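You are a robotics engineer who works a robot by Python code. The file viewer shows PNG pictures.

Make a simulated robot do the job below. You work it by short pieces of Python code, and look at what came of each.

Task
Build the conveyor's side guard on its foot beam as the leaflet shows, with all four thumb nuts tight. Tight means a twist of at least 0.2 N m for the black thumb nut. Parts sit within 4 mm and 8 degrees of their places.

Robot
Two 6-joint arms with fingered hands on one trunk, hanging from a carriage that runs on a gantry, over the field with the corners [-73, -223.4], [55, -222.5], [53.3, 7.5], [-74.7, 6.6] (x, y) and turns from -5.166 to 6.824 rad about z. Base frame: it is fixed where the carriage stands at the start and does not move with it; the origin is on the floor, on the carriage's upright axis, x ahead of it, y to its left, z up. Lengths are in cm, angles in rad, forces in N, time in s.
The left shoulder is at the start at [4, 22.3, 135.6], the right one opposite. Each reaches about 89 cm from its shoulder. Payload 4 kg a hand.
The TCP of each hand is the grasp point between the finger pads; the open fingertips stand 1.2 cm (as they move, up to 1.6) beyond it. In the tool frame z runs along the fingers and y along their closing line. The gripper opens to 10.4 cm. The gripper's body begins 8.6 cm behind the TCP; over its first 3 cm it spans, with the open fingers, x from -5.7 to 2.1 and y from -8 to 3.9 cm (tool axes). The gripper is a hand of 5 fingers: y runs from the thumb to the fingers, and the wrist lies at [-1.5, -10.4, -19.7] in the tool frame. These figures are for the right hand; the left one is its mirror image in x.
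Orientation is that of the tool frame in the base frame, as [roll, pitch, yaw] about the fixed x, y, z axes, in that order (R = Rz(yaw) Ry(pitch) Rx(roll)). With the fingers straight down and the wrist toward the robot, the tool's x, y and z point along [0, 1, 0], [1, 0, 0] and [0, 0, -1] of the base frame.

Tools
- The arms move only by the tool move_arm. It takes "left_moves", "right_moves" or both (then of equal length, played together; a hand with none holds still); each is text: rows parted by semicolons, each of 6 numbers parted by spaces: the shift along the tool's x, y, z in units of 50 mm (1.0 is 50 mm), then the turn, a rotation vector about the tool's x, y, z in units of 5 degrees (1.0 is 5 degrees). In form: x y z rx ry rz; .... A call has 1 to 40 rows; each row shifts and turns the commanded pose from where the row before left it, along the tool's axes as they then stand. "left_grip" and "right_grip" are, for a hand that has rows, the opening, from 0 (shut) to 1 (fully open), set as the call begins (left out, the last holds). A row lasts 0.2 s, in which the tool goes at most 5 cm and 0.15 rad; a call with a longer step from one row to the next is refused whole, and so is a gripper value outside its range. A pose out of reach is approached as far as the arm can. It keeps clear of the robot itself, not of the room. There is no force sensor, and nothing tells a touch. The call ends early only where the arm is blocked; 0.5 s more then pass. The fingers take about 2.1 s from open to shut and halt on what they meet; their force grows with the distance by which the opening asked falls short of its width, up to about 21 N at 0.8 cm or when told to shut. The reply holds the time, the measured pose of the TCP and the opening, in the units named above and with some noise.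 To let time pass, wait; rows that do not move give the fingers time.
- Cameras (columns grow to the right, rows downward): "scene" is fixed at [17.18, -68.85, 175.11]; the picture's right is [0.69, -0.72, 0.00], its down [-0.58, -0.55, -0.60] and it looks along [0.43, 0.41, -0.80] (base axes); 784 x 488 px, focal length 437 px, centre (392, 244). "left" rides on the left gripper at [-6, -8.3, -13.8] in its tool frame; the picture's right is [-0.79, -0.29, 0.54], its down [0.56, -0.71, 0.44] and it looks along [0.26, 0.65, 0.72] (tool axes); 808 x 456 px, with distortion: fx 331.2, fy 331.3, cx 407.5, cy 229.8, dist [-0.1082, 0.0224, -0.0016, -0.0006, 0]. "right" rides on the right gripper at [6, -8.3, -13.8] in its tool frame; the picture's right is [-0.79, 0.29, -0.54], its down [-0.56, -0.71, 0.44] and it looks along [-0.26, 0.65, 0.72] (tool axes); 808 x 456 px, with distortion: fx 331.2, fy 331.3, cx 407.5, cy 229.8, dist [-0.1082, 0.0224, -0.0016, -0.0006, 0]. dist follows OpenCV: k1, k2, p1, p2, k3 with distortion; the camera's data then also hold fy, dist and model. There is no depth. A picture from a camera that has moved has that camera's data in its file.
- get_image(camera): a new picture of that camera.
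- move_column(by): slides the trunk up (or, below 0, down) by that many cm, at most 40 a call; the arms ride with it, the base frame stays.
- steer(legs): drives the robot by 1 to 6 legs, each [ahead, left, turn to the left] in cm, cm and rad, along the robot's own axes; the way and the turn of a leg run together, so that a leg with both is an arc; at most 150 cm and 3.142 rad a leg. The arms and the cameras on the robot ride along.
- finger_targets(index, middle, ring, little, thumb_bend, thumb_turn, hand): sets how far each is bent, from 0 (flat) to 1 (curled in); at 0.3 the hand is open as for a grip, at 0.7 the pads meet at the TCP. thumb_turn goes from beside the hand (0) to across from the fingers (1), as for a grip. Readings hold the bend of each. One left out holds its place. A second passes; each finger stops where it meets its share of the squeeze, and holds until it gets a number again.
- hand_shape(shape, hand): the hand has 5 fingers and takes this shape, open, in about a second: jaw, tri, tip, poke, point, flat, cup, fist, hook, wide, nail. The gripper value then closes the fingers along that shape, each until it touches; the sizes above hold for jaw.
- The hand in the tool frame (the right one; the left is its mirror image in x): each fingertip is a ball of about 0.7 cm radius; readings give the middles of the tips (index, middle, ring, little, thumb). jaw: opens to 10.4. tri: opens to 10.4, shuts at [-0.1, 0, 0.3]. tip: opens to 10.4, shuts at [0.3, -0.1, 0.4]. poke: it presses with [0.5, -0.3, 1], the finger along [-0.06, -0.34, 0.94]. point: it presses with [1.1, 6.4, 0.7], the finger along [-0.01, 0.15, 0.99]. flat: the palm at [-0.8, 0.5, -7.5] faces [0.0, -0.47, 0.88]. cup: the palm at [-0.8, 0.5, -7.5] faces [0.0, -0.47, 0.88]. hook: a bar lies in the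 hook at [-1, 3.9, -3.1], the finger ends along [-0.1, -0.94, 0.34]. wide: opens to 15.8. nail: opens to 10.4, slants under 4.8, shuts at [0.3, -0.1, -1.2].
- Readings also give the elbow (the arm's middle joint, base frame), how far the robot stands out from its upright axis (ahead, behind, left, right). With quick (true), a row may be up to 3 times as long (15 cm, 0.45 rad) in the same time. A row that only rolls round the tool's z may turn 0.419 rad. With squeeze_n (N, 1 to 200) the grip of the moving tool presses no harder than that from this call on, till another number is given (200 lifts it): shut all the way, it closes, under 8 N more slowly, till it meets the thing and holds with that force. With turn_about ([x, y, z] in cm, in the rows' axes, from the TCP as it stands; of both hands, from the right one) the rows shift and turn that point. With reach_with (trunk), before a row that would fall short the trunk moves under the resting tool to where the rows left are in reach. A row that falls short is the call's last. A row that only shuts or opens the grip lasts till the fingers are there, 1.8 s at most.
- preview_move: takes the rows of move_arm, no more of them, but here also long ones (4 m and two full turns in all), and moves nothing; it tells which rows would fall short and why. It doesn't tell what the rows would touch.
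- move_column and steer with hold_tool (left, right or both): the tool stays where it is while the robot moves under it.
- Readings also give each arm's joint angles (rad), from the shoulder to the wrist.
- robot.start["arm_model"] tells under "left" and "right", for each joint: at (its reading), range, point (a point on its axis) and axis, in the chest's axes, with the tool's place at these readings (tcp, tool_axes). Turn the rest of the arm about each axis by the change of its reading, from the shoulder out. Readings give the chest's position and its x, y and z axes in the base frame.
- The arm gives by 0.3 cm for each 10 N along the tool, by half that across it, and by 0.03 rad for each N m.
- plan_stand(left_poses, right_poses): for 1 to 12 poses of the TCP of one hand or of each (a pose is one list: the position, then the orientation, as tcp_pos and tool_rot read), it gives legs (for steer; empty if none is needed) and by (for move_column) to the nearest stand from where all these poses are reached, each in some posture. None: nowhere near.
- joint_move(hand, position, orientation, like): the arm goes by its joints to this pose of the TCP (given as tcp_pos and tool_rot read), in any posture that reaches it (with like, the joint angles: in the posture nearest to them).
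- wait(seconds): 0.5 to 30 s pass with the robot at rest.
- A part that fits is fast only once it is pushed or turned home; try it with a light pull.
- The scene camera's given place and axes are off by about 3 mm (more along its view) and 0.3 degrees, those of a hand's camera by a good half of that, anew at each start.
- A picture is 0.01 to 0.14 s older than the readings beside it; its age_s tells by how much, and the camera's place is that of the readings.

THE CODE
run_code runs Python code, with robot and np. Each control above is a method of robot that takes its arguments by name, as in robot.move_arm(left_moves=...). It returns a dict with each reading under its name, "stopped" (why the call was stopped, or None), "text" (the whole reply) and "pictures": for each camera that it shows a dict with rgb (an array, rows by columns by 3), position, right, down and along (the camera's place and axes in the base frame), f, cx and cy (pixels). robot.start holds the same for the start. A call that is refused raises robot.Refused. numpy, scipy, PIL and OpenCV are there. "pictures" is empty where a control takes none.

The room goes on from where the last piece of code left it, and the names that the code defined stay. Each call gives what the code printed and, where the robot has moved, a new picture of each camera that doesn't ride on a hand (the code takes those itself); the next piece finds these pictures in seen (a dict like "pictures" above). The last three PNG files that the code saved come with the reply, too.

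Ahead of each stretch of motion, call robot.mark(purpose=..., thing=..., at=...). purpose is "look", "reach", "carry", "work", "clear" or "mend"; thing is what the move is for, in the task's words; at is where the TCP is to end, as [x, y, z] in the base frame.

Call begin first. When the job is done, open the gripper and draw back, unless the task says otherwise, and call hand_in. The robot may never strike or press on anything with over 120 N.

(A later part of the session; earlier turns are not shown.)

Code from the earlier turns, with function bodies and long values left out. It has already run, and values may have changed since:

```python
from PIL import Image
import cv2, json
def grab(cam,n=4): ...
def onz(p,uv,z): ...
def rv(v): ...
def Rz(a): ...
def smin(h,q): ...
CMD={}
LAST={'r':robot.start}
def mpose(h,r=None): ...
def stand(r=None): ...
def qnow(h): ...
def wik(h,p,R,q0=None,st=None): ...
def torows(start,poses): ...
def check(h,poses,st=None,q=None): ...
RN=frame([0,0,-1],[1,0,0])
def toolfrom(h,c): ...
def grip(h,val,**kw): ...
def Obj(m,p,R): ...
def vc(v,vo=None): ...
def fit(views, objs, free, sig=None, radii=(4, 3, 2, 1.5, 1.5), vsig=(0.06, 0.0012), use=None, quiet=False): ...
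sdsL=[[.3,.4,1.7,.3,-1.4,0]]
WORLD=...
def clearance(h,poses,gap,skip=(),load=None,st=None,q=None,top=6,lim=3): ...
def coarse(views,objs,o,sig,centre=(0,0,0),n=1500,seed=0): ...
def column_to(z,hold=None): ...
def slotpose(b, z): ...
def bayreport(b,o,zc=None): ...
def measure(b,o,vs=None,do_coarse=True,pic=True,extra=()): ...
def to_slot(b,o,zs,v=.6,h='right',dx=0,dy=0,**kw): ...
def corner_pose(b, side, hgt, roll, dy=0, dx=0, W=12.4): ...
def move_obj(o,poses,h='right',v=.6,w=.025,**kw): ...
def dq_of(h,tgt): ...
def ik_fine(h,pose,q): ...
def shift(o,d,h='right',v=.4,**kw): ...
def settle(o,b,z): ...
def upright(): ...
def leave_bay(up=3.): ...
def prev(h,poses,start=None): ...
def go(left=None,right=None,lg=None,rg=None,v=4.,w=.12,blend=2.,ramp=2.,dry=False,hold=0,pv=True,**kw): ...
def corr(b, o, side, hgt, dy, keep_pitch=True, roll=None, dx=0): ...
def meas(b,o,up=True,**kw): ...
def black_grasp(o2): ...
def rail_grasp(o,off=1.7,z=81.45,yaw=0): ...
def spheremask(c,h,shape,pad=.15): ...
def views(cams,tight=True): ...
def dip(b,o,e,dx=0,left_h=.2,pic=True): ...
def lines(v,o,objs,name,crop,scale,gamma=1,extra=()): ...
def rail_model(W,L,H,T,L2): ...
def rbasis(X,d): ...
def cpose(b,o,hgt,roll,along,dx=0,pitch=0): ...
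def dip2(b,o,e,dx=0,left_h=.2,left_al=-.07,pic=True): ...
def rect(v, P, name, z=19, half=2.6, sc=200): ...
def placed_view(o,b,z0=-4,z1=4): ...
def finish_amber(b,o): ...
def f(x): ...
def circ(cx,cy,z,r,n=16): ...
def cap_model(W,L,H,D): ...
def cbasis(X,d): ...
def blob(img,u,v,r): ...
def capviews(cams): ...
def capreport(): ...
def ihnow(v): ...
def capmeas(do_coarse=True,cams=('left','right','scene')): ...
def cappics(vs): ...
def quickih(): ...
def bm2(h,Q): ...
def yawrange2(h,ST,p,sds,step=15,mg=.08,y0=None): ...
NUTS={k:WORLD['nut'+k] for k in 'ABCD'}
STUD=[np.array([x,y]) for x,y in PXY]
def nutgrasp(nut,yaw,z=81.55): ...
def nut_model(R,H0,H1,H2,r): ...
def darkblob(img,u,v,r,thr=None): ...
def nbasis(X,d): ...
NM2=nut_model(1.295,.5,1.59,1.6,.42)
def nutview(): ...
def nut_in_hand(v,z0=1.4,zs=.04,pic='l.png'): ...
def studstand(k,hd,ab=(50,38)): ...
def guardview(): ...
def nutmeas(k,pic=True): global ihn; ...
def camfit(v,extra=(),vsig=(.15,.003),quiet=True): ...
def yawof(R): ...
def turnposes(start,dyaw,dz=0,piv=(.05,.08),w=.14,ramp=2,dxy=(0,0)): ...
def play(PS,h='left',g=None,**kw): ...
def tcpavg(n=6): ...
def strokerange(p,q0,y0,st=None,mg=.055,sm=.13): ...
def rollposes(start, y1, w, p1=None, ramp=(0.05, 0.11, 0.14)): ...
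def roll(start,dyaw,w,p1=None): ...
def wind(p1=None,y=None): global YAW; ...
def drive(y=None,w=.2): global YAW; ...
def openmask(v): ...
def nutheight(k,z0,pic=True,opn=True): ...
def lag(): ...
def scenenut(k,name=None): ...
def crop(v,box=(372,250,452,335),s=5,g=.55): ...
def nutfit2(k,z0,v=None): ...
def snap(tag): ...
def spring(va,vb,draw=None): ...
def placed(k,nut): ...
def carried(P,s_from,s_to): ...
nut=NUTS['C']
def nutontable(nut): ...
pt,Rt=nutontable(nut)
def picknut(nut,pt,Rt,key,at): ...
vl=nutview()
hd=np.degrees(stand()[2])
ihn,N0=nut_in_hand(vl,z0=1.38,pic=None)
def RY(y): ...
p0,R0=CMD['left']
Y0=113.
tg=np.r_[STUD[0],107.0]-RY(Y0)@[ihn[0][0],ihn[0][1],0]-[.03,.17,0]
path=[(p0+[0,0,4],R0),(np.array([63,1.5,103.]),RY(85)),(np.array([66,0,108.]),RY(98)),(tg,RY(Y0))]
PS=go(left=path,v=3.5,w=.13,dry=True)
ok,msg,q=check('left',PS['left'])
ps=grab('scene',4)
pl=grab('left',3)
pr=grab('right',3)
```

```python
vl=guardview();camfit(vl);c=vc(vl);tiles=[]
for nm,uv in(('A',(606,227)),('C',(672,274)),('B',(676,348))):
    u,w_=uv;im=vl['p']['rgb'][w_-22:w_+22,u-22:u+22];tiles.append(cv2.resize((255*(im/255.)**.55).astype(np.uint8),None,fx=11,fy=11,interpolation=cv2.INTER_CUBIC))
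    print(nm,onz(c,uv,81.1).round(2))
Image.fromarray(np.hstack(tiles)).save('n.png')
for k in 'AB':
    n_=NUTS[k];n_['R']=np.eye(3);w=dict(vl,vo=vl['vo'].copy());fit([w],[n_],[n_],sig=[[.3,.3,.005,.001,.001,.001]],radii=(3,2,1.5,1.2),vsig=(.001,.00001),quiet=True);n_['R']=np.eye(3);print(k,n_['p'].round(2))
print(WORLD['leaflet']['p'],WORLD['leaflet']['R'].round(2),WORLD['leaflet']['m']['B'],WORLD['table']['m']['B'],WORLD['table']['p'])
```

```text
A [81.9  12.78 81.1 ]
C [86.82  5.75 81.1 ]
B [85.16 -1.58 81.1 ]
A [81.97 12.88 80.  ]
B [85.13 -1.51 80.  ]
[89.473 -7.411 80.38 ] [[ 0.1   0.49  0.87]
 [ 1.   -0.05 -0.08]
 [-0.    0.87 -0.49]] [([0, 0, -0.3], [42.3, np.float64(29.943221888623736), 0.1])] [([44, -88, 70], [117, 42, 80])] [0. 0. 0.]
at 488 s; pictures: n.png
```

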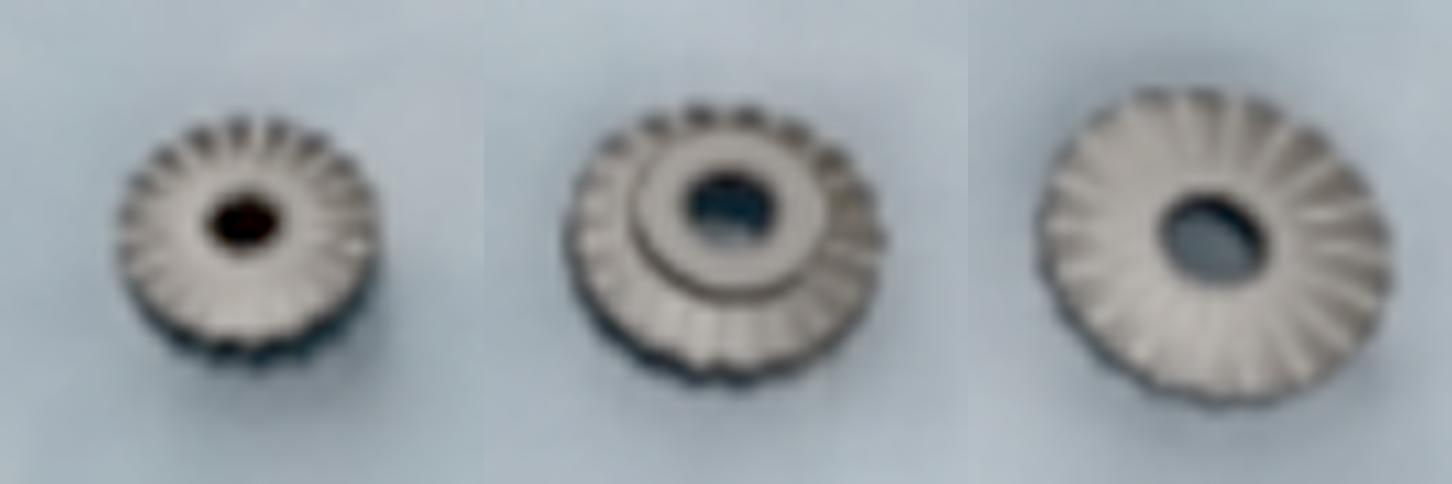

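```python
NUTS['C']['p']=np.array([86.82,5.75,81.6]);NUTS['C']['R']=rv([np.pi,0,0]);WORLD['nutC']=NUTS['C']
nut=NUTS['A'];s_hi=stand();
for zc in(130,133,136):
  for yaw in(0,10,20,30):
    st=s_hi.copy();st[3]=zc;gp,Rp=nutgrasp(nut,yaw,81.45);qq,ok=wik('left',gp,Rp,np.array([.6,.3,.8,0,-1.2,0.]),st)
    print(zc,yaw,ok,qq.round(2),round(smin('left',qq),2),end='');clearance('left',[(gp,Rp)],3.9,st=st,q=qq,lim=5,skip=('table','nutA'),top=3)
```

```text
130 0 True [ 0.28  0.55  1.25  0.38 -0.95  0.24] 0.35  clearance: [('cap', 'wristblock', 3.4, 0), ('post1', 'wristblock', 3.5, 0), ('cap', 'forearm', 3.8, 0)]
130 10 True [ 0.29  0.51  1.24  0.21 -0.98  0.46] 0.38  clearance: [('post1', 'wristblock', 1.8, 0), ('cap', 'wristblock', 2.1, 0), ('post1', 'forearm', 2.2, 0)]
130 20 True [ 0.31  0.47  1.22  0.06 -1.03  0.66] 0.38  clearance: [('post1', 'wristblock', 0.2, 0), ('post1', 'forearm', 0.6, 0), ('cap', 'wristblock', 1.1, 0)]
130 30 True [ 0.35  0.43  1.18 -0.07 -1.09  0.84] 0.38  clearance: [('post1', 'wristblock', -1.3, 0), ('post1', 'forearm', -0.9, 0), ('cap', 'wristblock', 0.5, 0)]
133 0 True [ 0.3   0.51  1.14  0.37 -0.86  0.2 ] 0.32  clearance: [('cap', 'wristblock', 3.3, 0), ('post1', 'wristblock', 3.4, 0), ('cap', 'forearm', 3.7, 0)]
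133 10 True [ 0.31  0.47  1.13  0.19 -0.89  0.44] 0.35  clearance: [('post1', 'wristblock', 1.8, 0), ('cap', 'wristblock', 2.1, 0), ('post1', 'forearm', 2.2, 0)]
133 20 True [ 0.33  0.44  1.11  0.03 -0.93  0.66] 0.36  clearance: [('post1', 'wristblock', 0.2, 0), ('post1', 'forearm', 0.6, 0), ('cap', 'wristblock', 1.2, 0)]
133 30 True [ 0.36  0.4   1.07 -0.1  -0.99  0.86] 0.35  clearance: [('post1', 'wristblock', -1.3, 0), ('post1', 'forearm', -0.9, 0), ('cap', 'wristblock', 0.6, 0)]
136 0 True [ 0.34  0.48  1.01  0.36 -0.77  0.16] 0.28  clearance: [('cap', 'wristblock', 3.2, 0), ('post1', 'wristblock', 3.4, 0), ('cap', 'forearm', 3.6, 0)]
136 10 True [ 0.34  0.44  1.01  0.17 -0.79  0.42] 0.31  clearance: [('post1', 'wristblock', 1.7, 0), ('cap', 'wristblock', 2.0, 0), ('post1', 'forearm', 2.1, 0)]
136 20 True [ 0.36  0.41  0.98  0.   -0.83  0.66] 0.32  clearance: [('post1', 'wristblock', 0.2, 0), ('post1', 'forearm', 0.6, 0), ('cap', 'wristblock', 1.2, 0)]
136 30 True [ 0.39  0.38  0.93 -0.14 -0.88  0.88] 0.3  clearance: [('post1', 'wristblock', -1.2, 0), ('post1', 'forearm', -0.8, 0), ('cap', 'wristblock', 0.7, 0)]
at 488 s; pictures: none, as the robot has not moved
```

```python
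DZ=24.;gp,Rp=nutgrasp(nut,-15,81.45);p0,R0=CMD['left']
hi=(gp+[0,0,2.9+DZ],Rp)
path=[(p0*.7+hi[0]*.3+[0,0,.4],RY(65)),hi]
PS=go(left=path,v=4,w=.14,dry=True);q1=clearance('left',PS['left'],3.9,lim=4)
st=s_hi.copy()
for dz in(6,12,18,24):
    st[3]=s_hi[3]-dz;clearance('left',[(hi[0]-[0,0,dz],Rp)],3.9,st=st,q=q1,lim=7,top=4);clearance('right',[(CMD['right'][0]-[0,0,dz],CMD['right'][1])],4.8,st=st,lim=10)
qq,ok=wik('left',gp,Rp,q1,st);print(ok,qq.round(2),smin('left',qq))
if ok and 'every row is in reach' in robot.preview_move(left_moves=torows(CMD['left'],PS['left']))['text']:
    robot.mark(purpose='reach',thing='second black thumb nut',at=[float(x) for x in gp])
    go(left=path,v=4,w=.14,lg=.37)
    column_to(s_hi[3]-DZ)
    pt,Rt=nutontable(nut)
```

```text
left n 18 margin 0.09 smin 0.31 dq 0.21 q [ 0.3   0.62  1.24  0.65 -0.95 -0.11]
  preview: every row is in reach
left fingertips at the last pose, as now bent (base frame): [[82.1, 12.2, 107.8], [82.2, 13.9, 107.9], [81.9, 15.7, 114.5], [82.0, 17.2, 115.0], [81.7, 13.0, 108.0]]
  clearance: [('cap', 'tip', 2.0, 0), ('post1', 'tip', 2.1, 3), ('up1', 'tip', 3.5, 0)]
  clearance: []
  clearance: []
  clearance: []
  clearance: []
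  clearance: [('cap', 'cam', 6.6, 0)]
  clearance: []
  clearance: [('nutA', 'tip', 2.1, 0), ('table', 'tip', 3.2, 0), ('nutC', 'tip', 4.9, 0), ('cap', 'wristblock', 5.6, 0)]
  clearance: []
True [ 0.32  0.58  1.14  0.65 -0.89 -0.17] 0.2879067108083259
t 492.2 stopped None stand [ 11.3  -19.71  -0.36 156.16]
  left [ 81.69  12.88 108.23] [3.138, 0.0, 1.303] gap 3.7 err [-0.16  0.1  -0.12] rot [-0.1 -0.2 -0.3] q [ 0.29  0.62  1.25  0.66 -0.95 -0.11]
t 495.5 stopped None stand [ 11.31 -19.65  -0.36 132.05]
  left [81.76 12.96 84.25] [3.137, -0.002, 1.305] gap 3.7 err [-0.09  0.18  0.01] rot [ 0.  -0.3 -0.2] q [ 0.29  0.62  1.25  0.65 -0.95 -0.11]
  right [ 29.1  -66.04  92.11] [3.139, -0.002, 0.857] gap 4.8 err [-0.2   0.07  0.01] rot [-0.  -0.2 -0.2] q [-0.52  0.57  2.4   0.05 -1.31  0.79]
  coarse [ 0.05 -0.19 -0.  ] [ 0. -0. -0.]
  nut [82.   12.74 80.  ] in tool [-0.06  0.22  4.31] tcp [81.78 12.84 84.3 ] cmd [81.85 12.78 84.24]
at 495 s; pictures: scene, l.png
```

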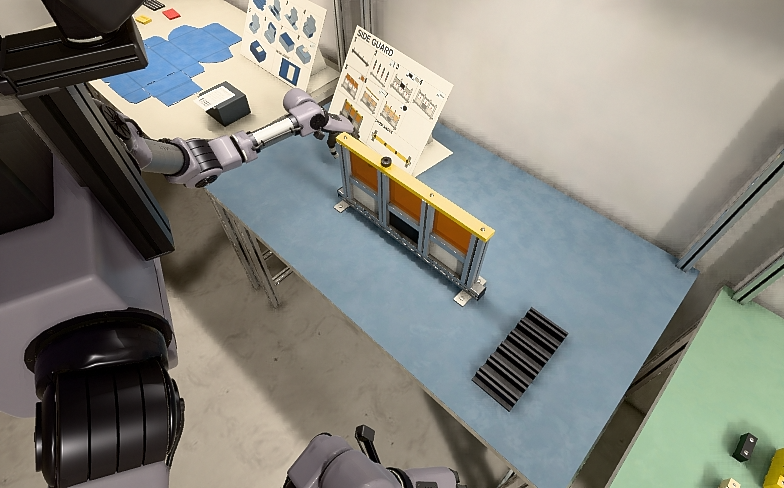

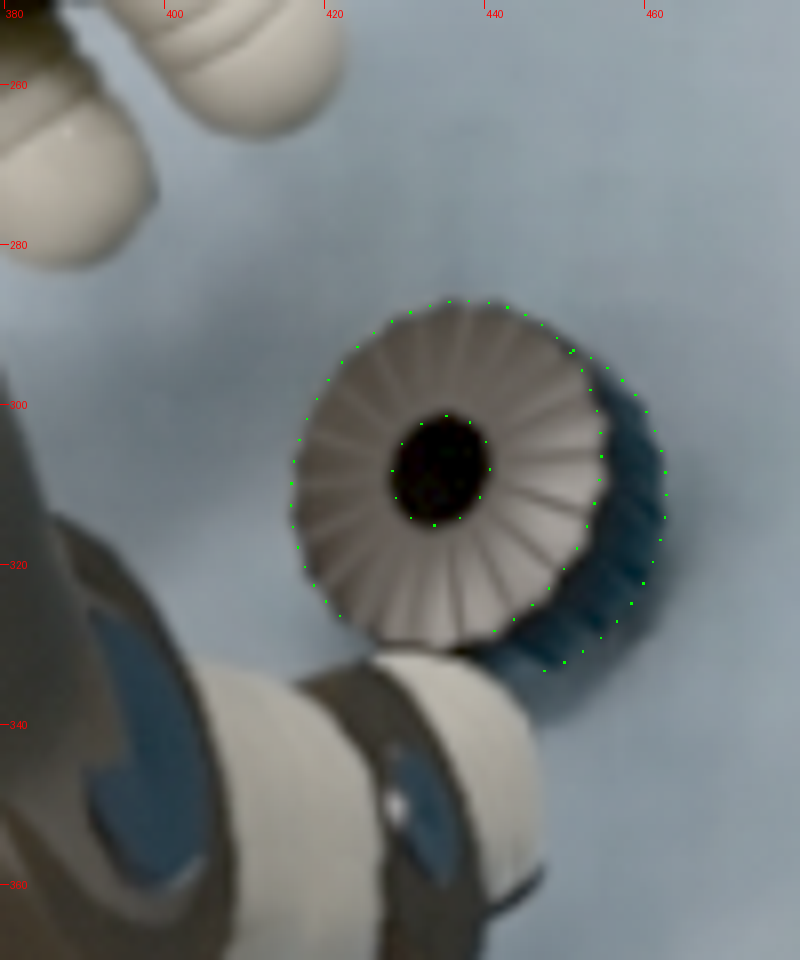

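```python
def nut_between(z):
    v=views(('left',),tight=False)[0];v['mask']=openmask(v);pt,Rt=toolfrom('left',v['p'])
    N=Obj(NM2,pt+Rt@[.15,.08,z],np.eye(3));coarse([v],[N],N,[.2,.2,.001,1e-4,1e-4,1e-4],n=600)
    fit([v],[N],[N],sig=[[.3,.3,.005,.001,.001,.001]],radii=(2,1.5,1.2),vsig=(.001,.00001),quiet=True)
    l=Rt.T@(N['p']-pt);print('  nut in tool',l.round(2));return l
def picknut(nut,pt,Rt,key):
    p,R=CMD['left'];d=nut['p']-Rt@[.19,.08,1.42]-pt
    go(left=[(p+[d[0],d[1],-1.2],R),(p+d,R)],v=1.,blend=.3)
    z=(toolfrom('left',grab('left',1))[0][2]+mpose('left')[0][2]+CMD['left'][0][2]+(pt[2]-p[2]))/3-80;l=nut_between(z)
    if not(.05<l[0]<.33):
        p,R=CMD['left'];go(left=[(p+R@[l[0]-.17,l[1]-.08,0],R)],v=.3);l=nut_between(z)
    grip('left',.15,squeeze_n=8);WORLD.pop('nut'+key)
    return nut_in_hand(nutview(),z0=z)
ihn,N0=picknut(nut,pt,Rt,'A')
```

```text
t 496.8 stopped None stand [ 11.31 -19.59  -0.36 132.08]
  left [81.87 12.59 81.46] [3.137, -0.002, 1.305] gap 3.7 err [-0.07  0.08  0.11] rot [ 0.  -0.3 -0.2] q [ 0.31  0.58  1.15  0.64 -0.89 -0.17]
  coarse [ 0.04 -0.01 -0.  ] [0. 0. 0.]
  nut in tool [0.17 0.11 1.44]
t 498.1 stopped None stand [ 11.3  -19.59  -0.36 132.08]
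  left [81.85 12.6  81.44] [3.137, -0.002, 1.305] gap 1.94 err [-0.09  0.09  0.09] rot [ 0.  -0.3 -0.2] q [ 0.31  0.58  1.15  0.64 -0.89 -0.17]
  tips [[-0.71, 1.53, 0.4], [1.07, 1.67, 0.42], [2.56, -0.68, -6.0], [4.22, -0.94, -6.59], [-0.02, -1.71, 0.3]] bend [0.63, 0.63, 0.98, 0.99, 0.62, 1.0]
  hole px [403.01 297.19] nut bottom in hand [0.252 0.191 1.436] axis [0.36 0.89]
at 498 s; pictures: scene, l.png
```

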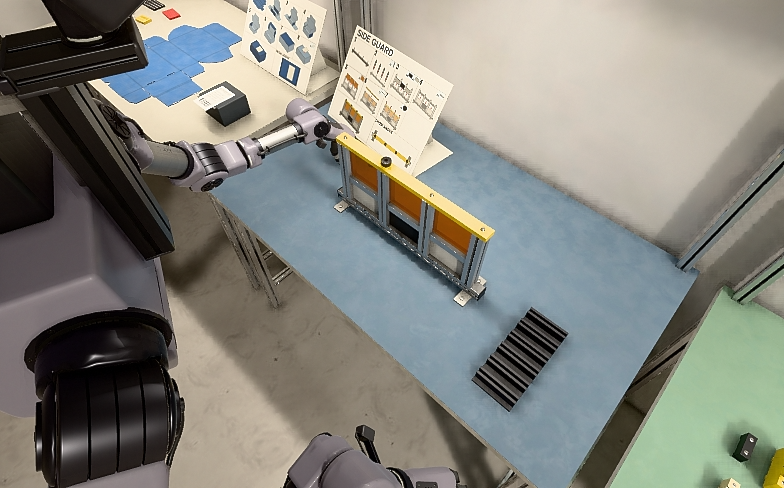

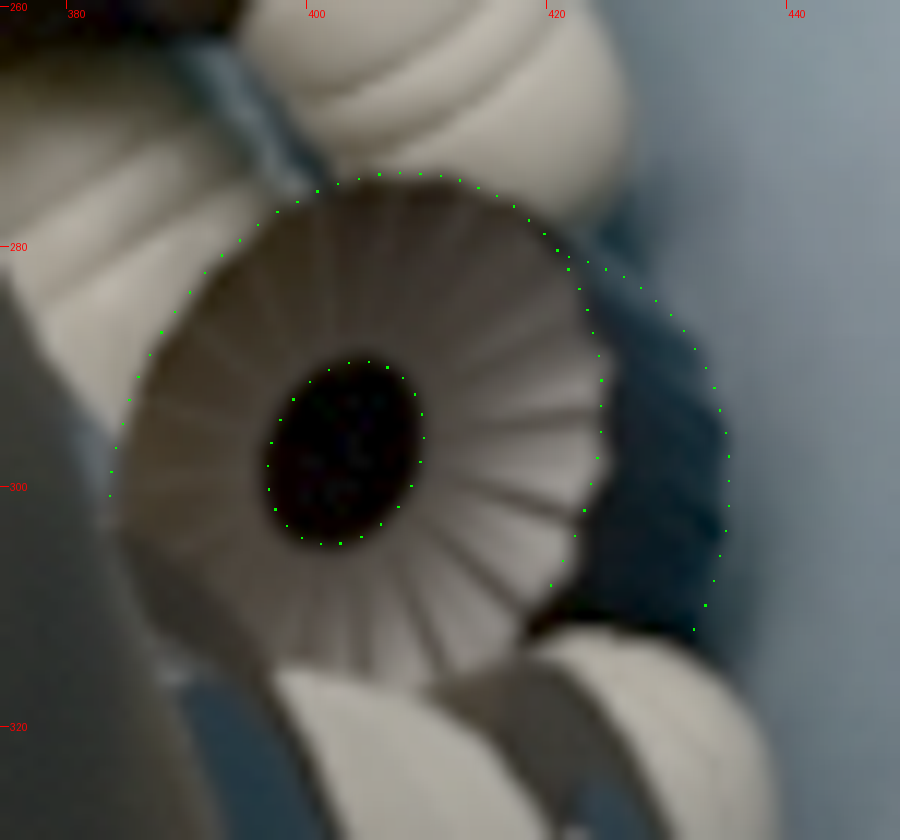

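```python
x0=ihn[0].copy();LAST['r']=robot.wait(seconds=2.)
ihn,N0=nut_in_hand(nutview(),z0=1.44,pic=None)
if np.linalg.norm(ihn[0][:2]-x0[:2])<.03:
    robot.mark(purpose='carry',thing='second black thumb nut',at=[71.3,-1.4,105.9])
    column_to(s_hi[3])
    ihn,N0=nut_in_hand(nutview(),z0=1.44);print(LAST['r']['left_fingertips'])
```

```text
hole px [403.09 297.3 ] nut bottom in hand [0.26  0.184 1.441] axis [0.1  1.09]
t 503.6 stopped None stand [ 11.21 -19.57  -0.36 156.14]
  left [ 81.84  12.68 105.39] [3.137, -0.002, 1.305] gap 1.85 err [-0.1   0.17 -0.02] rot [ 0.  -0.3 -0.2] q [ 0.31  0.58  1.15  0.64 -0.88 -0.17]
  right [ 29.23 -66.13 116.23] [3.139, -0.002, 0.857] gap 4.8 err [-0.07 -0.02  0.07] rot [-0.  -0.2 -0.2] q [-0.52  0.56  2.4   0.04 -1.3   0.78]
  hole px [400.14 300.45] nut bottom in hand [0.451 0.149 1.443] axis [0.84 0.49]
[[-0.66, 1.53, 0.28], [1.07, 1.67, 0.42], [2.72, -0.46, -6.61], [4.24, -0.75, -7.01], [-0.02, -1.71, 0.3]]
at 504 s; pictures: scene, l.png
```

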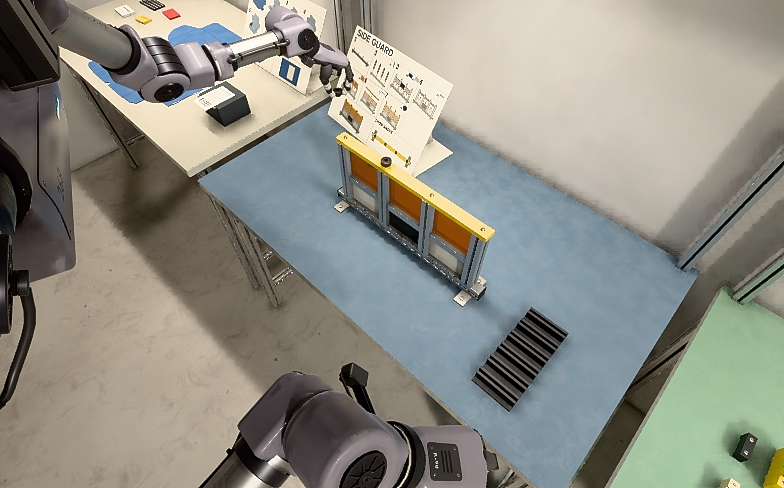

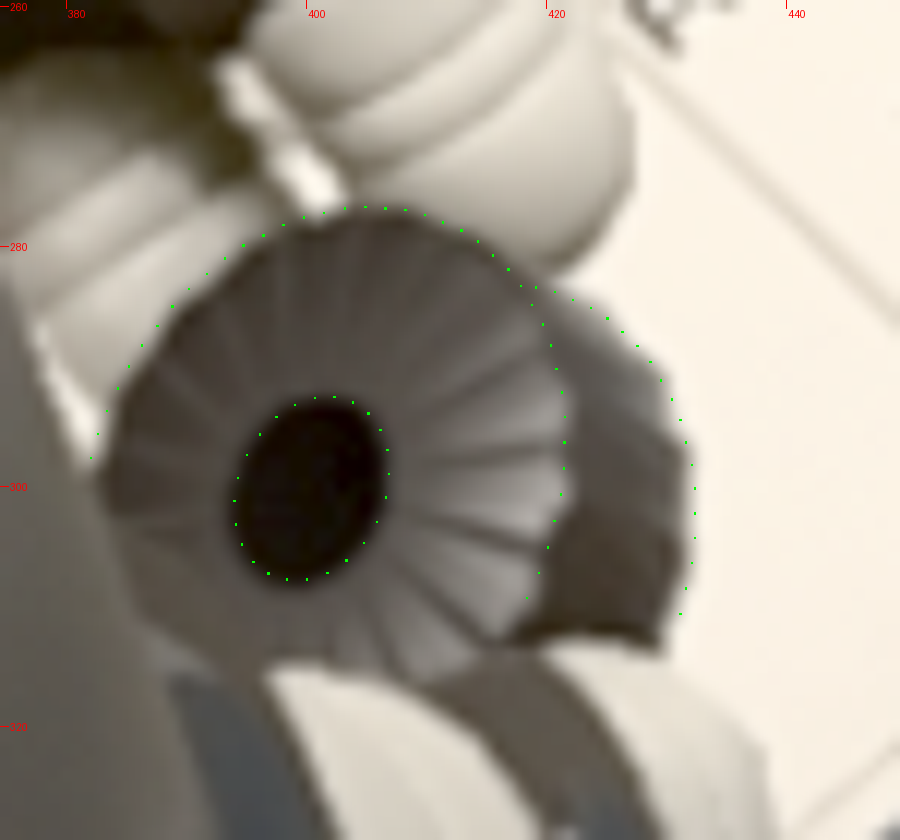

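```python
p0,R0=CMD['left'];Y0=113.
tg=np.r_[STUD[0],107.0]-RY(Y0)@[ihn[0][0],ihn[0][1],0]+[.08,.03,0]
path=[(p0*.7+tg*.3+[0,0,1.9],RY(25)),(p0*.2+tg*.8+[0,0,.8],RY(88)),(tg,RY(Y0))]
PS=go(left=path,v=3.5,w=.145,dry=True);clearance('left',PS['left'],2.,lim=4,load=(ihn,NM2))
ok,msg,q=check('left',PS['left'])
if ok and 'every row is in reach' in robot.preview_move(left_moves=torows(CMD['left'],PS['left']))['text']:
    go(left=path,v=3.5,w=.145);YAW=Y0;print(LAST['r']['left_fingertips'])
    v,N,e=nutmeas(0)
```

```text
left n 18 margin 0.09 smin 0.29 dq 0.22 q [ 0.6   0.04  0.89 -0.46 -1.91  2.24]
  preview: every row is in reach
left fingertips at the last pose, as now bent (base frame): [[71.8, 0.4, 106.8], [70.1, 0.0, 106.7], [69.4, -2.7, 113.7], [68.0, -3.5, 114.1], [72.4, -2.8, 106.8]]
  clearance: [('post1', 'load', 1.6, 16), ('post1', 'tip', 1.6, 17), ('cap', 'tip', 2.0, 17), ('cap', 'load', 2.2, 17), ('up1', 'load', 3.5, 17), ('up1', 'tip', 3.5, 17)]
t 507.8 stopped None stand [ 11.21 -19.56  -0.36 156.15]
  left [ 71.62  -1.19 107.04] [-3.138, -0.001, -2.736] gap 1.91 err [-0.26  0.16  0.04] rot [-0.2 -0.   0.2] q [ 0.59  0.04  0.91 -0.46 -1.92  2.24]
[[-0.66, 1.53, 0.28], [0.98, 1.61, 0.43], [2.72, -0.46, -6.61], [4.24, -0.75, -7.01], [-0.15, -1.68, 0.28]]
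  in hand [0.414 0.142 1.445] [1.1 0.8] tcp [ 71.68  -1.32 107.14] cam-only [ 71.62  -1.27 107.04] cmd [ 71.88  -1.35 107.  ] 
  nut bottom vs stud tip [-0.085  0.064  1.126] lean [-1.3  0.4]
at 508 s; pictures: scene, l.png
```

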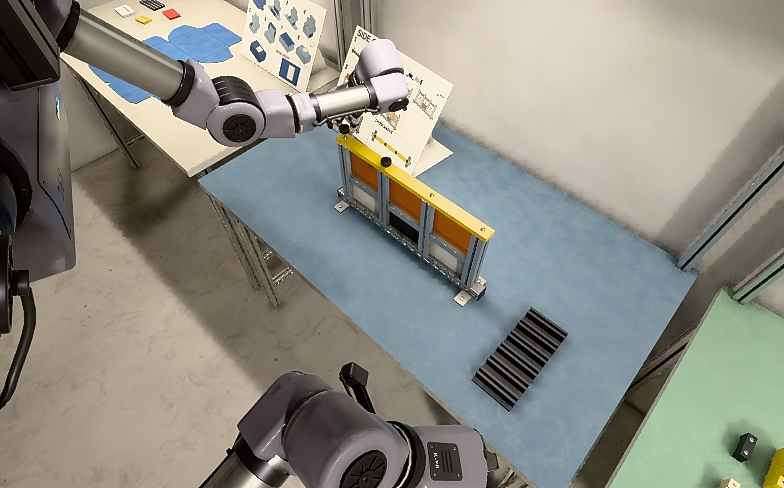

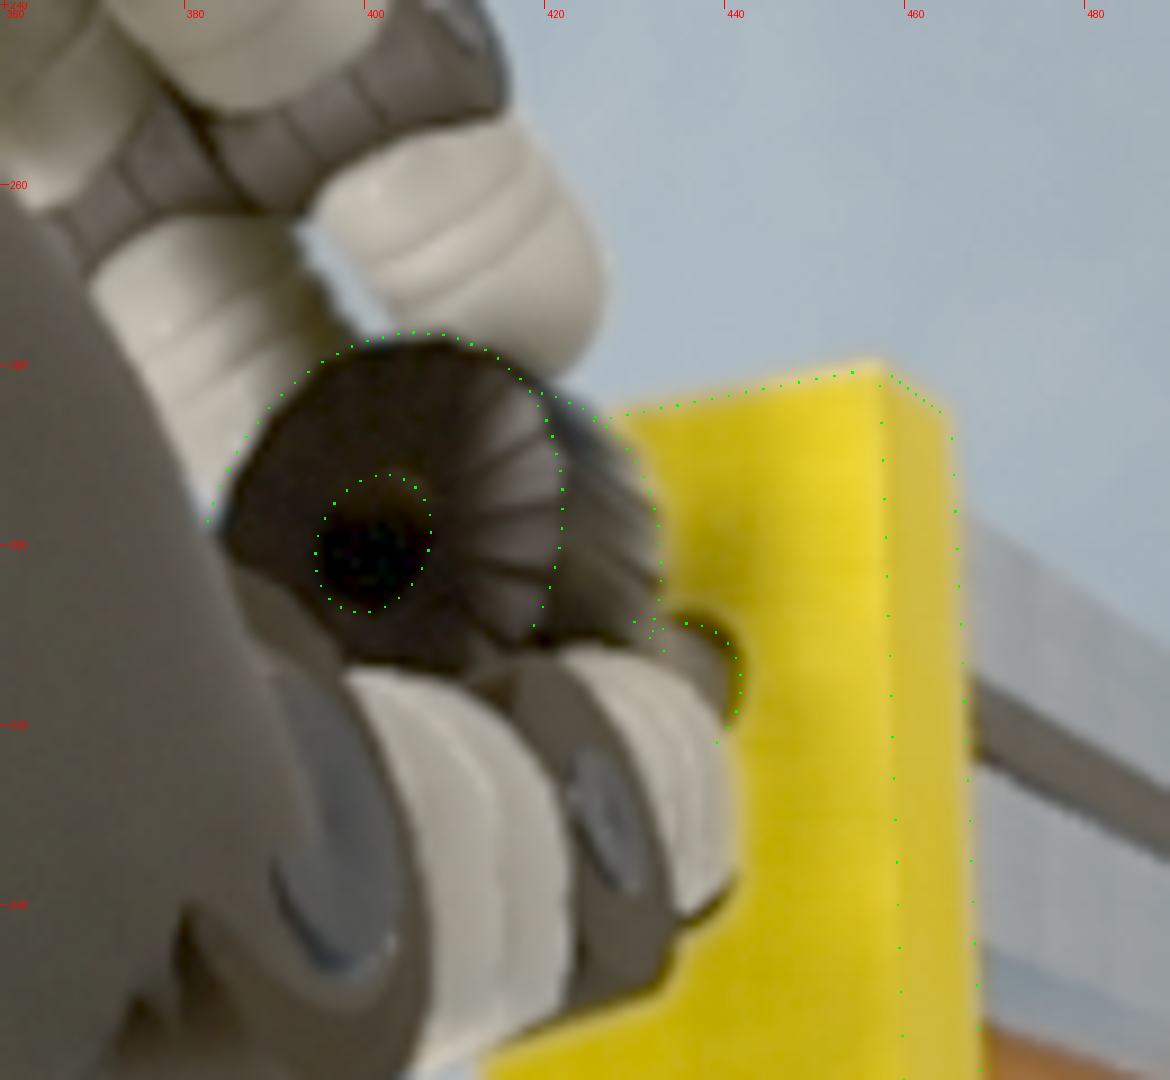

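```python
import inspect
v,N,e=nutmeas(0)
print(strokerange(np.r_[STUD[0],105.5],qnow('left'),113))
```

```text
  in hand [0.414 0.142 1.445] [1.  0.8] tcp [ 71.68  -1.32 107.14] cam-only [ 71.62  -1.27 107.04] cmd [ 71.88  -1.35 107.  ] 
  nut bottom vs stud tip [-0.086  0.066  1.123] lean [-1.3  0.4]
[(145, array([ 0.8 ,  0.09,  0.52, -0.15, -1.93,  2.8 ])), (-135, array([ 0.72,  0.34,  0.74,  0.77, -1.89, -2.18]))]
at 508 s; pictures: l.png
```

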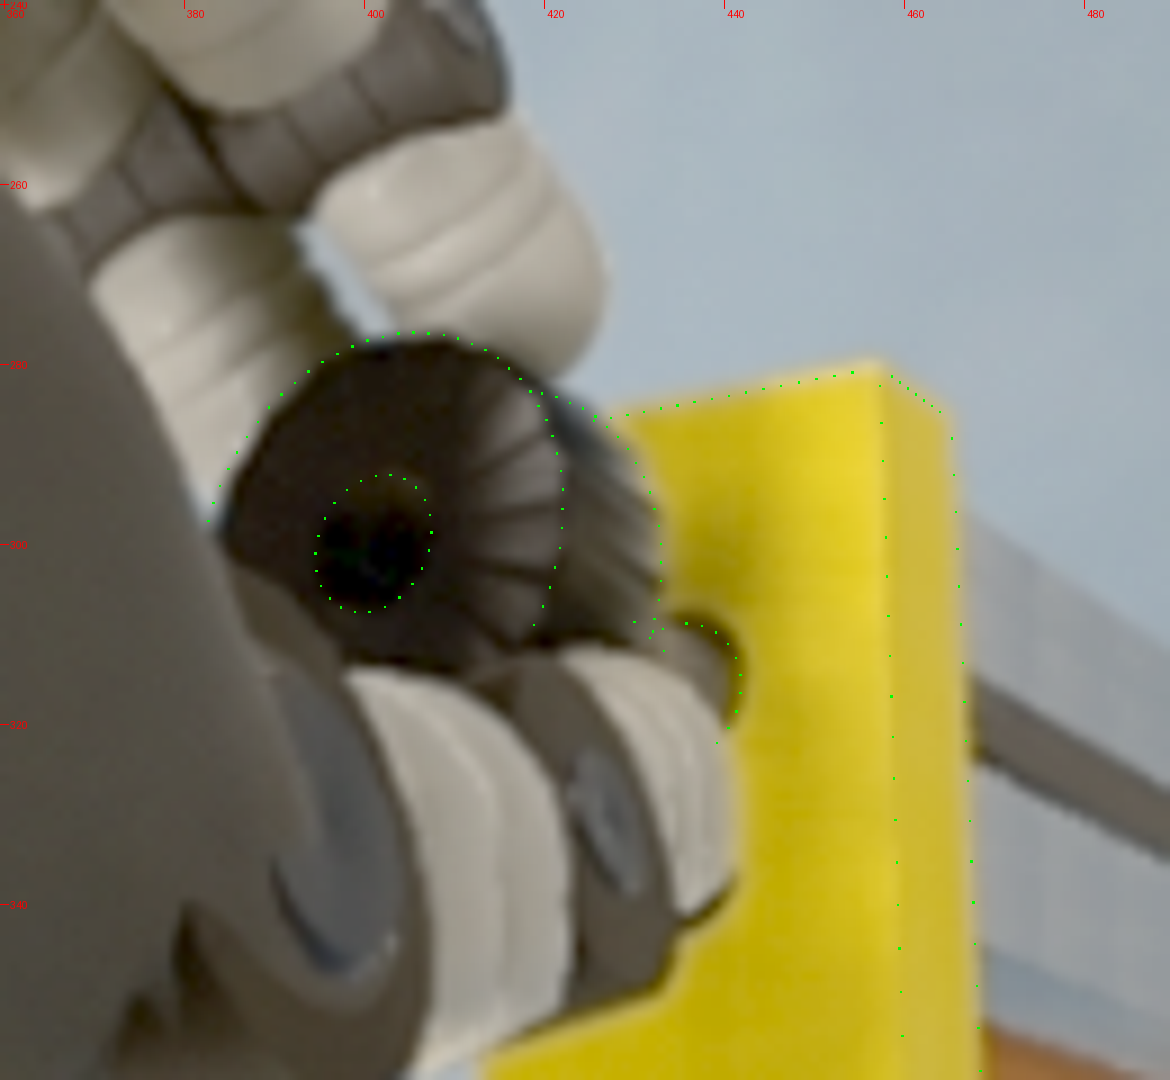

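```python
robot.mark(purpose='carry',thing='black thumb nut',at=[71.75,-1.4,105.7])
p,R=CMD['left'];go(left=[(p+np.r_[-e[:2],-(e[2]-.15)],R)],v=.5)
v,N,e=nutmeas(0)
```

```text
t 508.8 stopped None stand [ 11.21 -19.57  -0.36 156.15]
  left [ 71.91  -1.43 106.15] [-3.139, -0.001, -2.738] gap 1.9 err [-0.06 -0.01  0.12] rot [-0.2 -0.   0.1] q [ 0.6   0.04  0.86 -0.45 -1.89  2.26]
  in hand [0.406 0.134 1.444] [1.3 0.7] tcp [ 71.82  -1.45 106.23] cam-only [ 71.85  -1.36 106.11] cmd [ 71.97  -1.42 106.03] 
  nut bottom vs stud tip [ 0.061 -0.072  0.216] lean [-1.4  0.4]
at 509 s; pictures: scene, l.png
```

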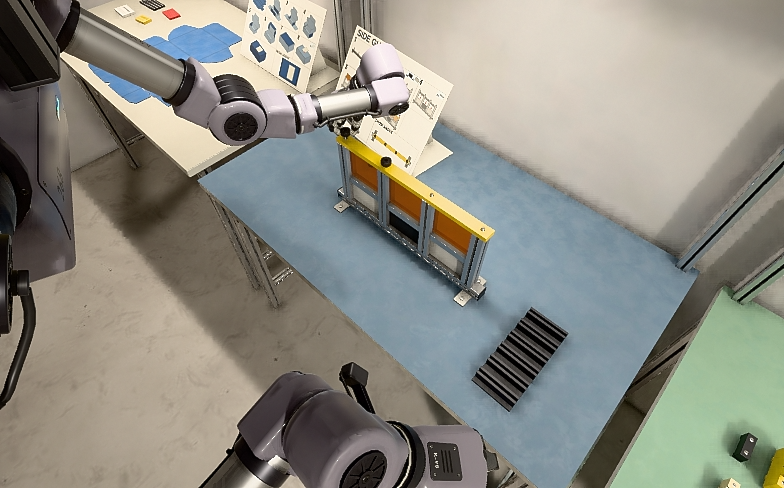

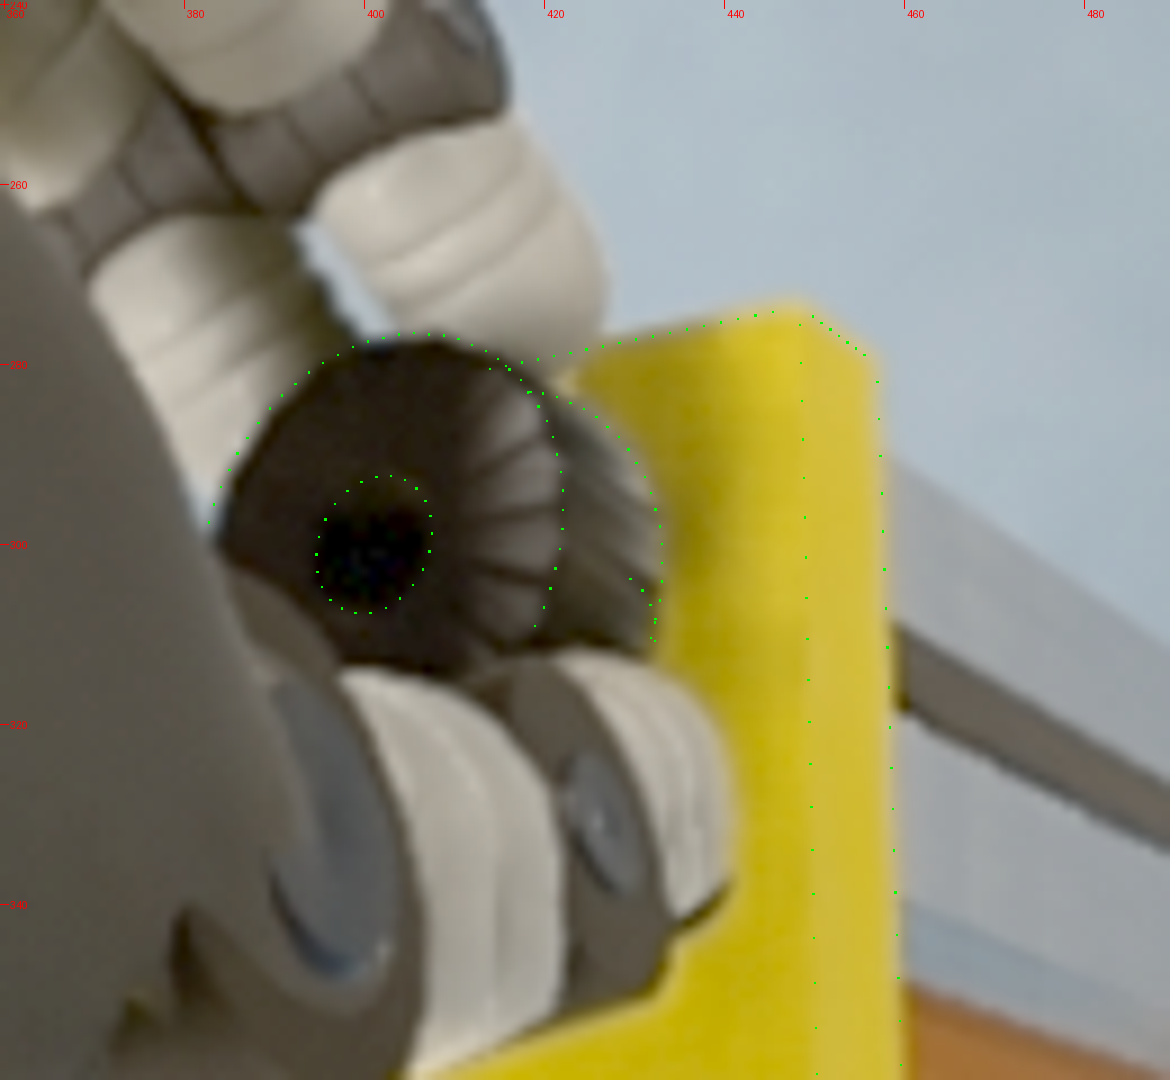

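```python
p,R=CMD['left'];go(left=[(p+np.r_[-.06,.045,-.50],R)],v=.25)
v,N,e=nutmeas(0)
```

```text
t 509.9 stopped None stand [ 11.23 -19.57  -0.36 156.16]
  left [ 71.92  -1.19 105.89] [-3.139, 0.0, -2.737] gap 1.95 err [0.01 0.18 0.36] rot [-0.1 -0.1  0.2] q [ 0.6   0.04  0.86 -0.45 -1.88  2.26]
  in hand [0.459 0.198 1.44 ] [0.4 0.3] tcp [ 71.87  -1.34 106.03] cam-only [ 71.91  -1.29 105.91] cmd [ 71.91  -1.37 105.53] 
  nut bottom vs stud tip [0.043 0.081 0.015] lean [-0.6  0.3]
at 510 s; pictures: scene, l.png
```

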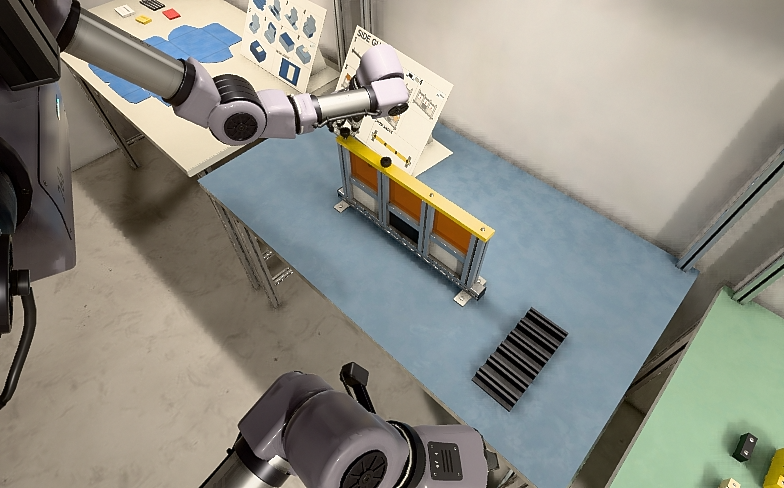

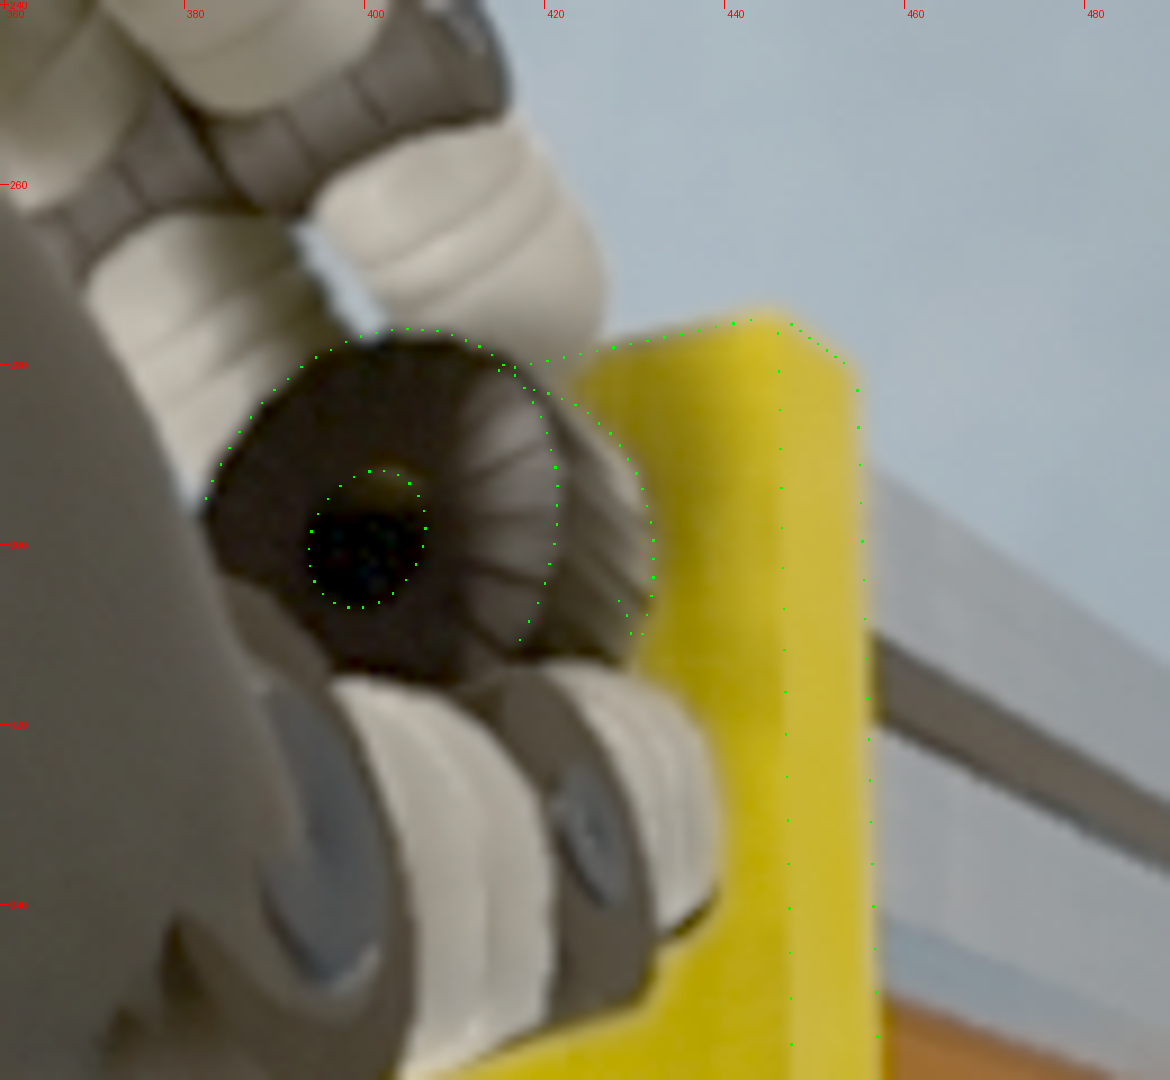

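```python
robot.mark(purpose='work',thing='black thumb nut',at=[71.4,-1.9,105.6])
YHI,YLO=135.,-130.
PS=turnposes(CMD['left'],YLO-YAW,dz=-.06,piv=(0.43,0.16),w=.13);print(len(PS))
play(PS);YAW=YLO
print(LAST['r']['left_fingertips'])
v,N,e=nutmeas(0)
```

```text
35
t 517.3 stopped None stand [ 11.21 -19.57  -0.36 156.15]
  left [ 71.05  -0.94 105.68] [3.137, -0.002, -0.701] gap 2.0 err [-0.17  0.05  0.21] rot [-0.3  0.1 -0.2] q [ 0.65  0.37  0.85  0.85 -1.88 -2.07]
[[-0.66, 1.53, 0.28], [1.06, 1.66, 0.36], [2.72, -0.46, -6.61], [4.24, -0.75, -7.01], [-0.01, -1.57, 0.2]]
  in hand [0.526 0.234 1.439] [0.9 0.5] tcp [ 71.01  -0.98 105.68] cam-only [ 71.1   -0.95 105.6 ] cmd [ 71.22  -0.99 105.47] 
  nut bottom vs stud tip [-0.071 -0.085 -0.325] lean [ 0.3 -0.6]
at 517 s; pictures: scene, l.png
```

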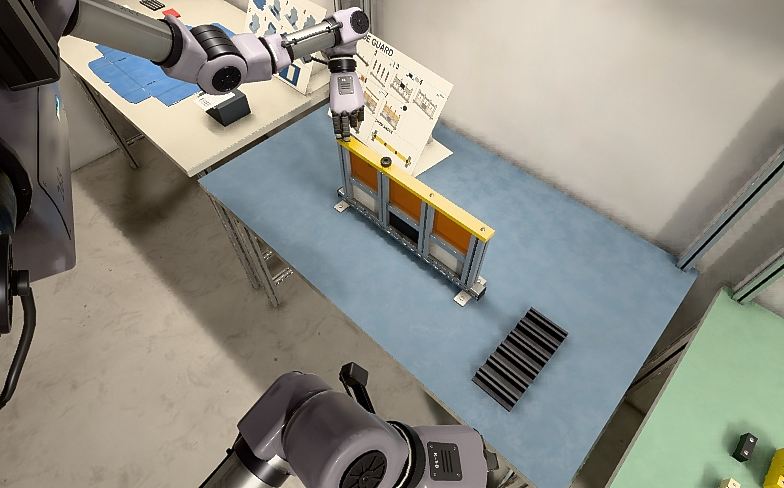

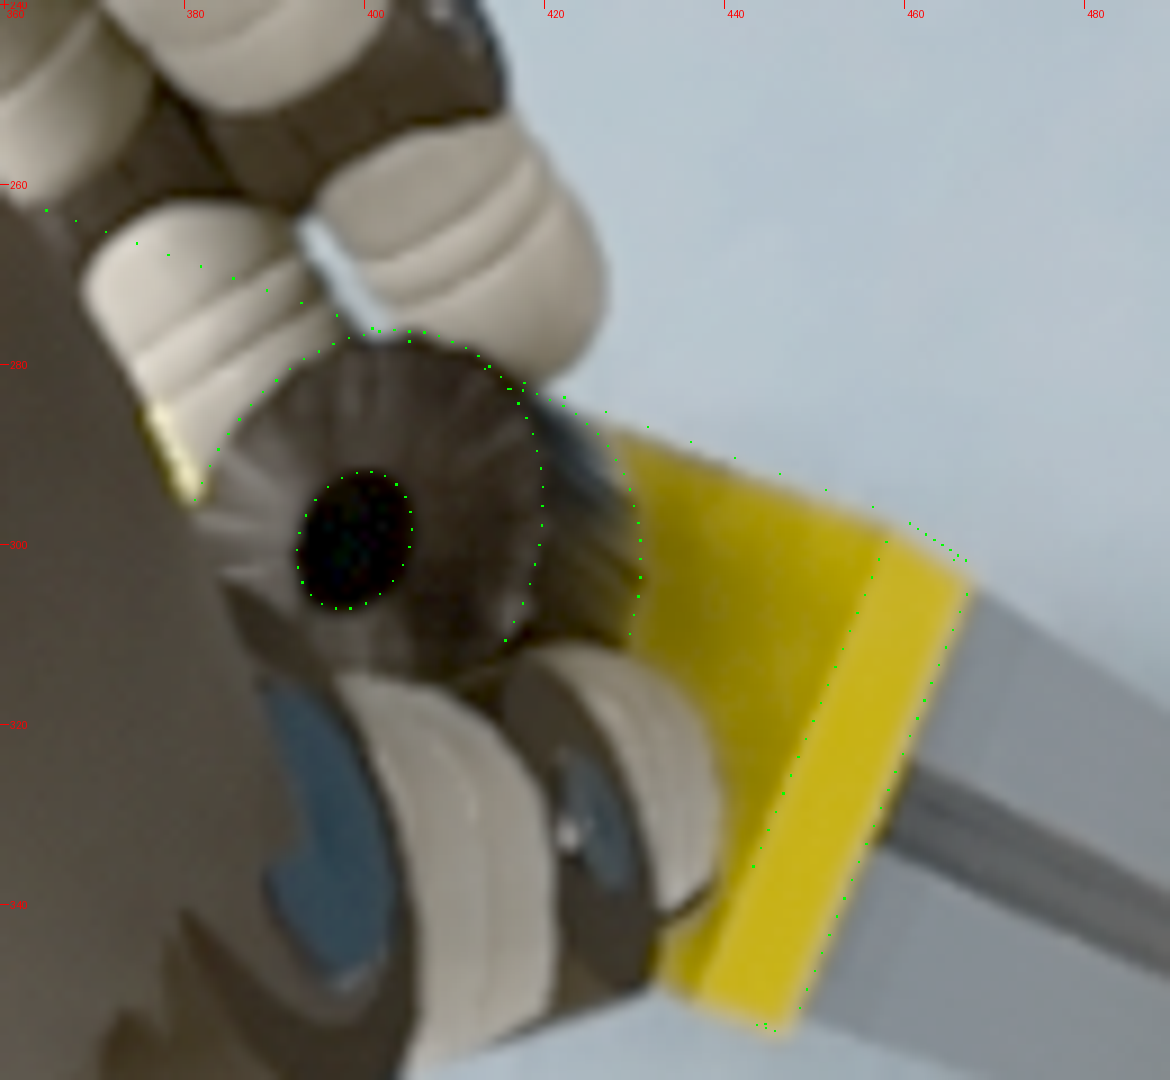

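```python
p,R=CMD['left'];go(left=[(p+[0,0,.42],R)],v=.25)
print(LAST['r']['left_fingertips'])
v,N,e=nutmeas(0)
```

```text
t 518.6 stopped None stand [ 11.18 -19.58  -0.36 156.14]
  left [ 71.12  -0.86 105.84] [3.137, -0.001, -0.699] gap 2.0 err [-0.1   0.13 -0.05] rot [-0.2  0.1 -0. ] q [ 0.65  0.37  0.86  0.86 -1.88 -2.07]
[[-0.66, 1.53, 0.28], [1.06, 1.66, 0.36], [2.72, -0.46, -6.61], [4.24, -0.75, -7.01], [-0.01, -1.57, 0.2]]
  in hand [0.502 0.163 1.442] [0.9 0.4] tcp [ 70.99  -0.93 105.85] cam-only [ 71.08  -0.9  105.77] cmd [ 71.22  -0.99 105.89] 
  nut bottom vs stud tip [-0.06  0.04 -0.16] lean [ 0.4 -0.7]
at 519 s; pictures: scene, l.png
```

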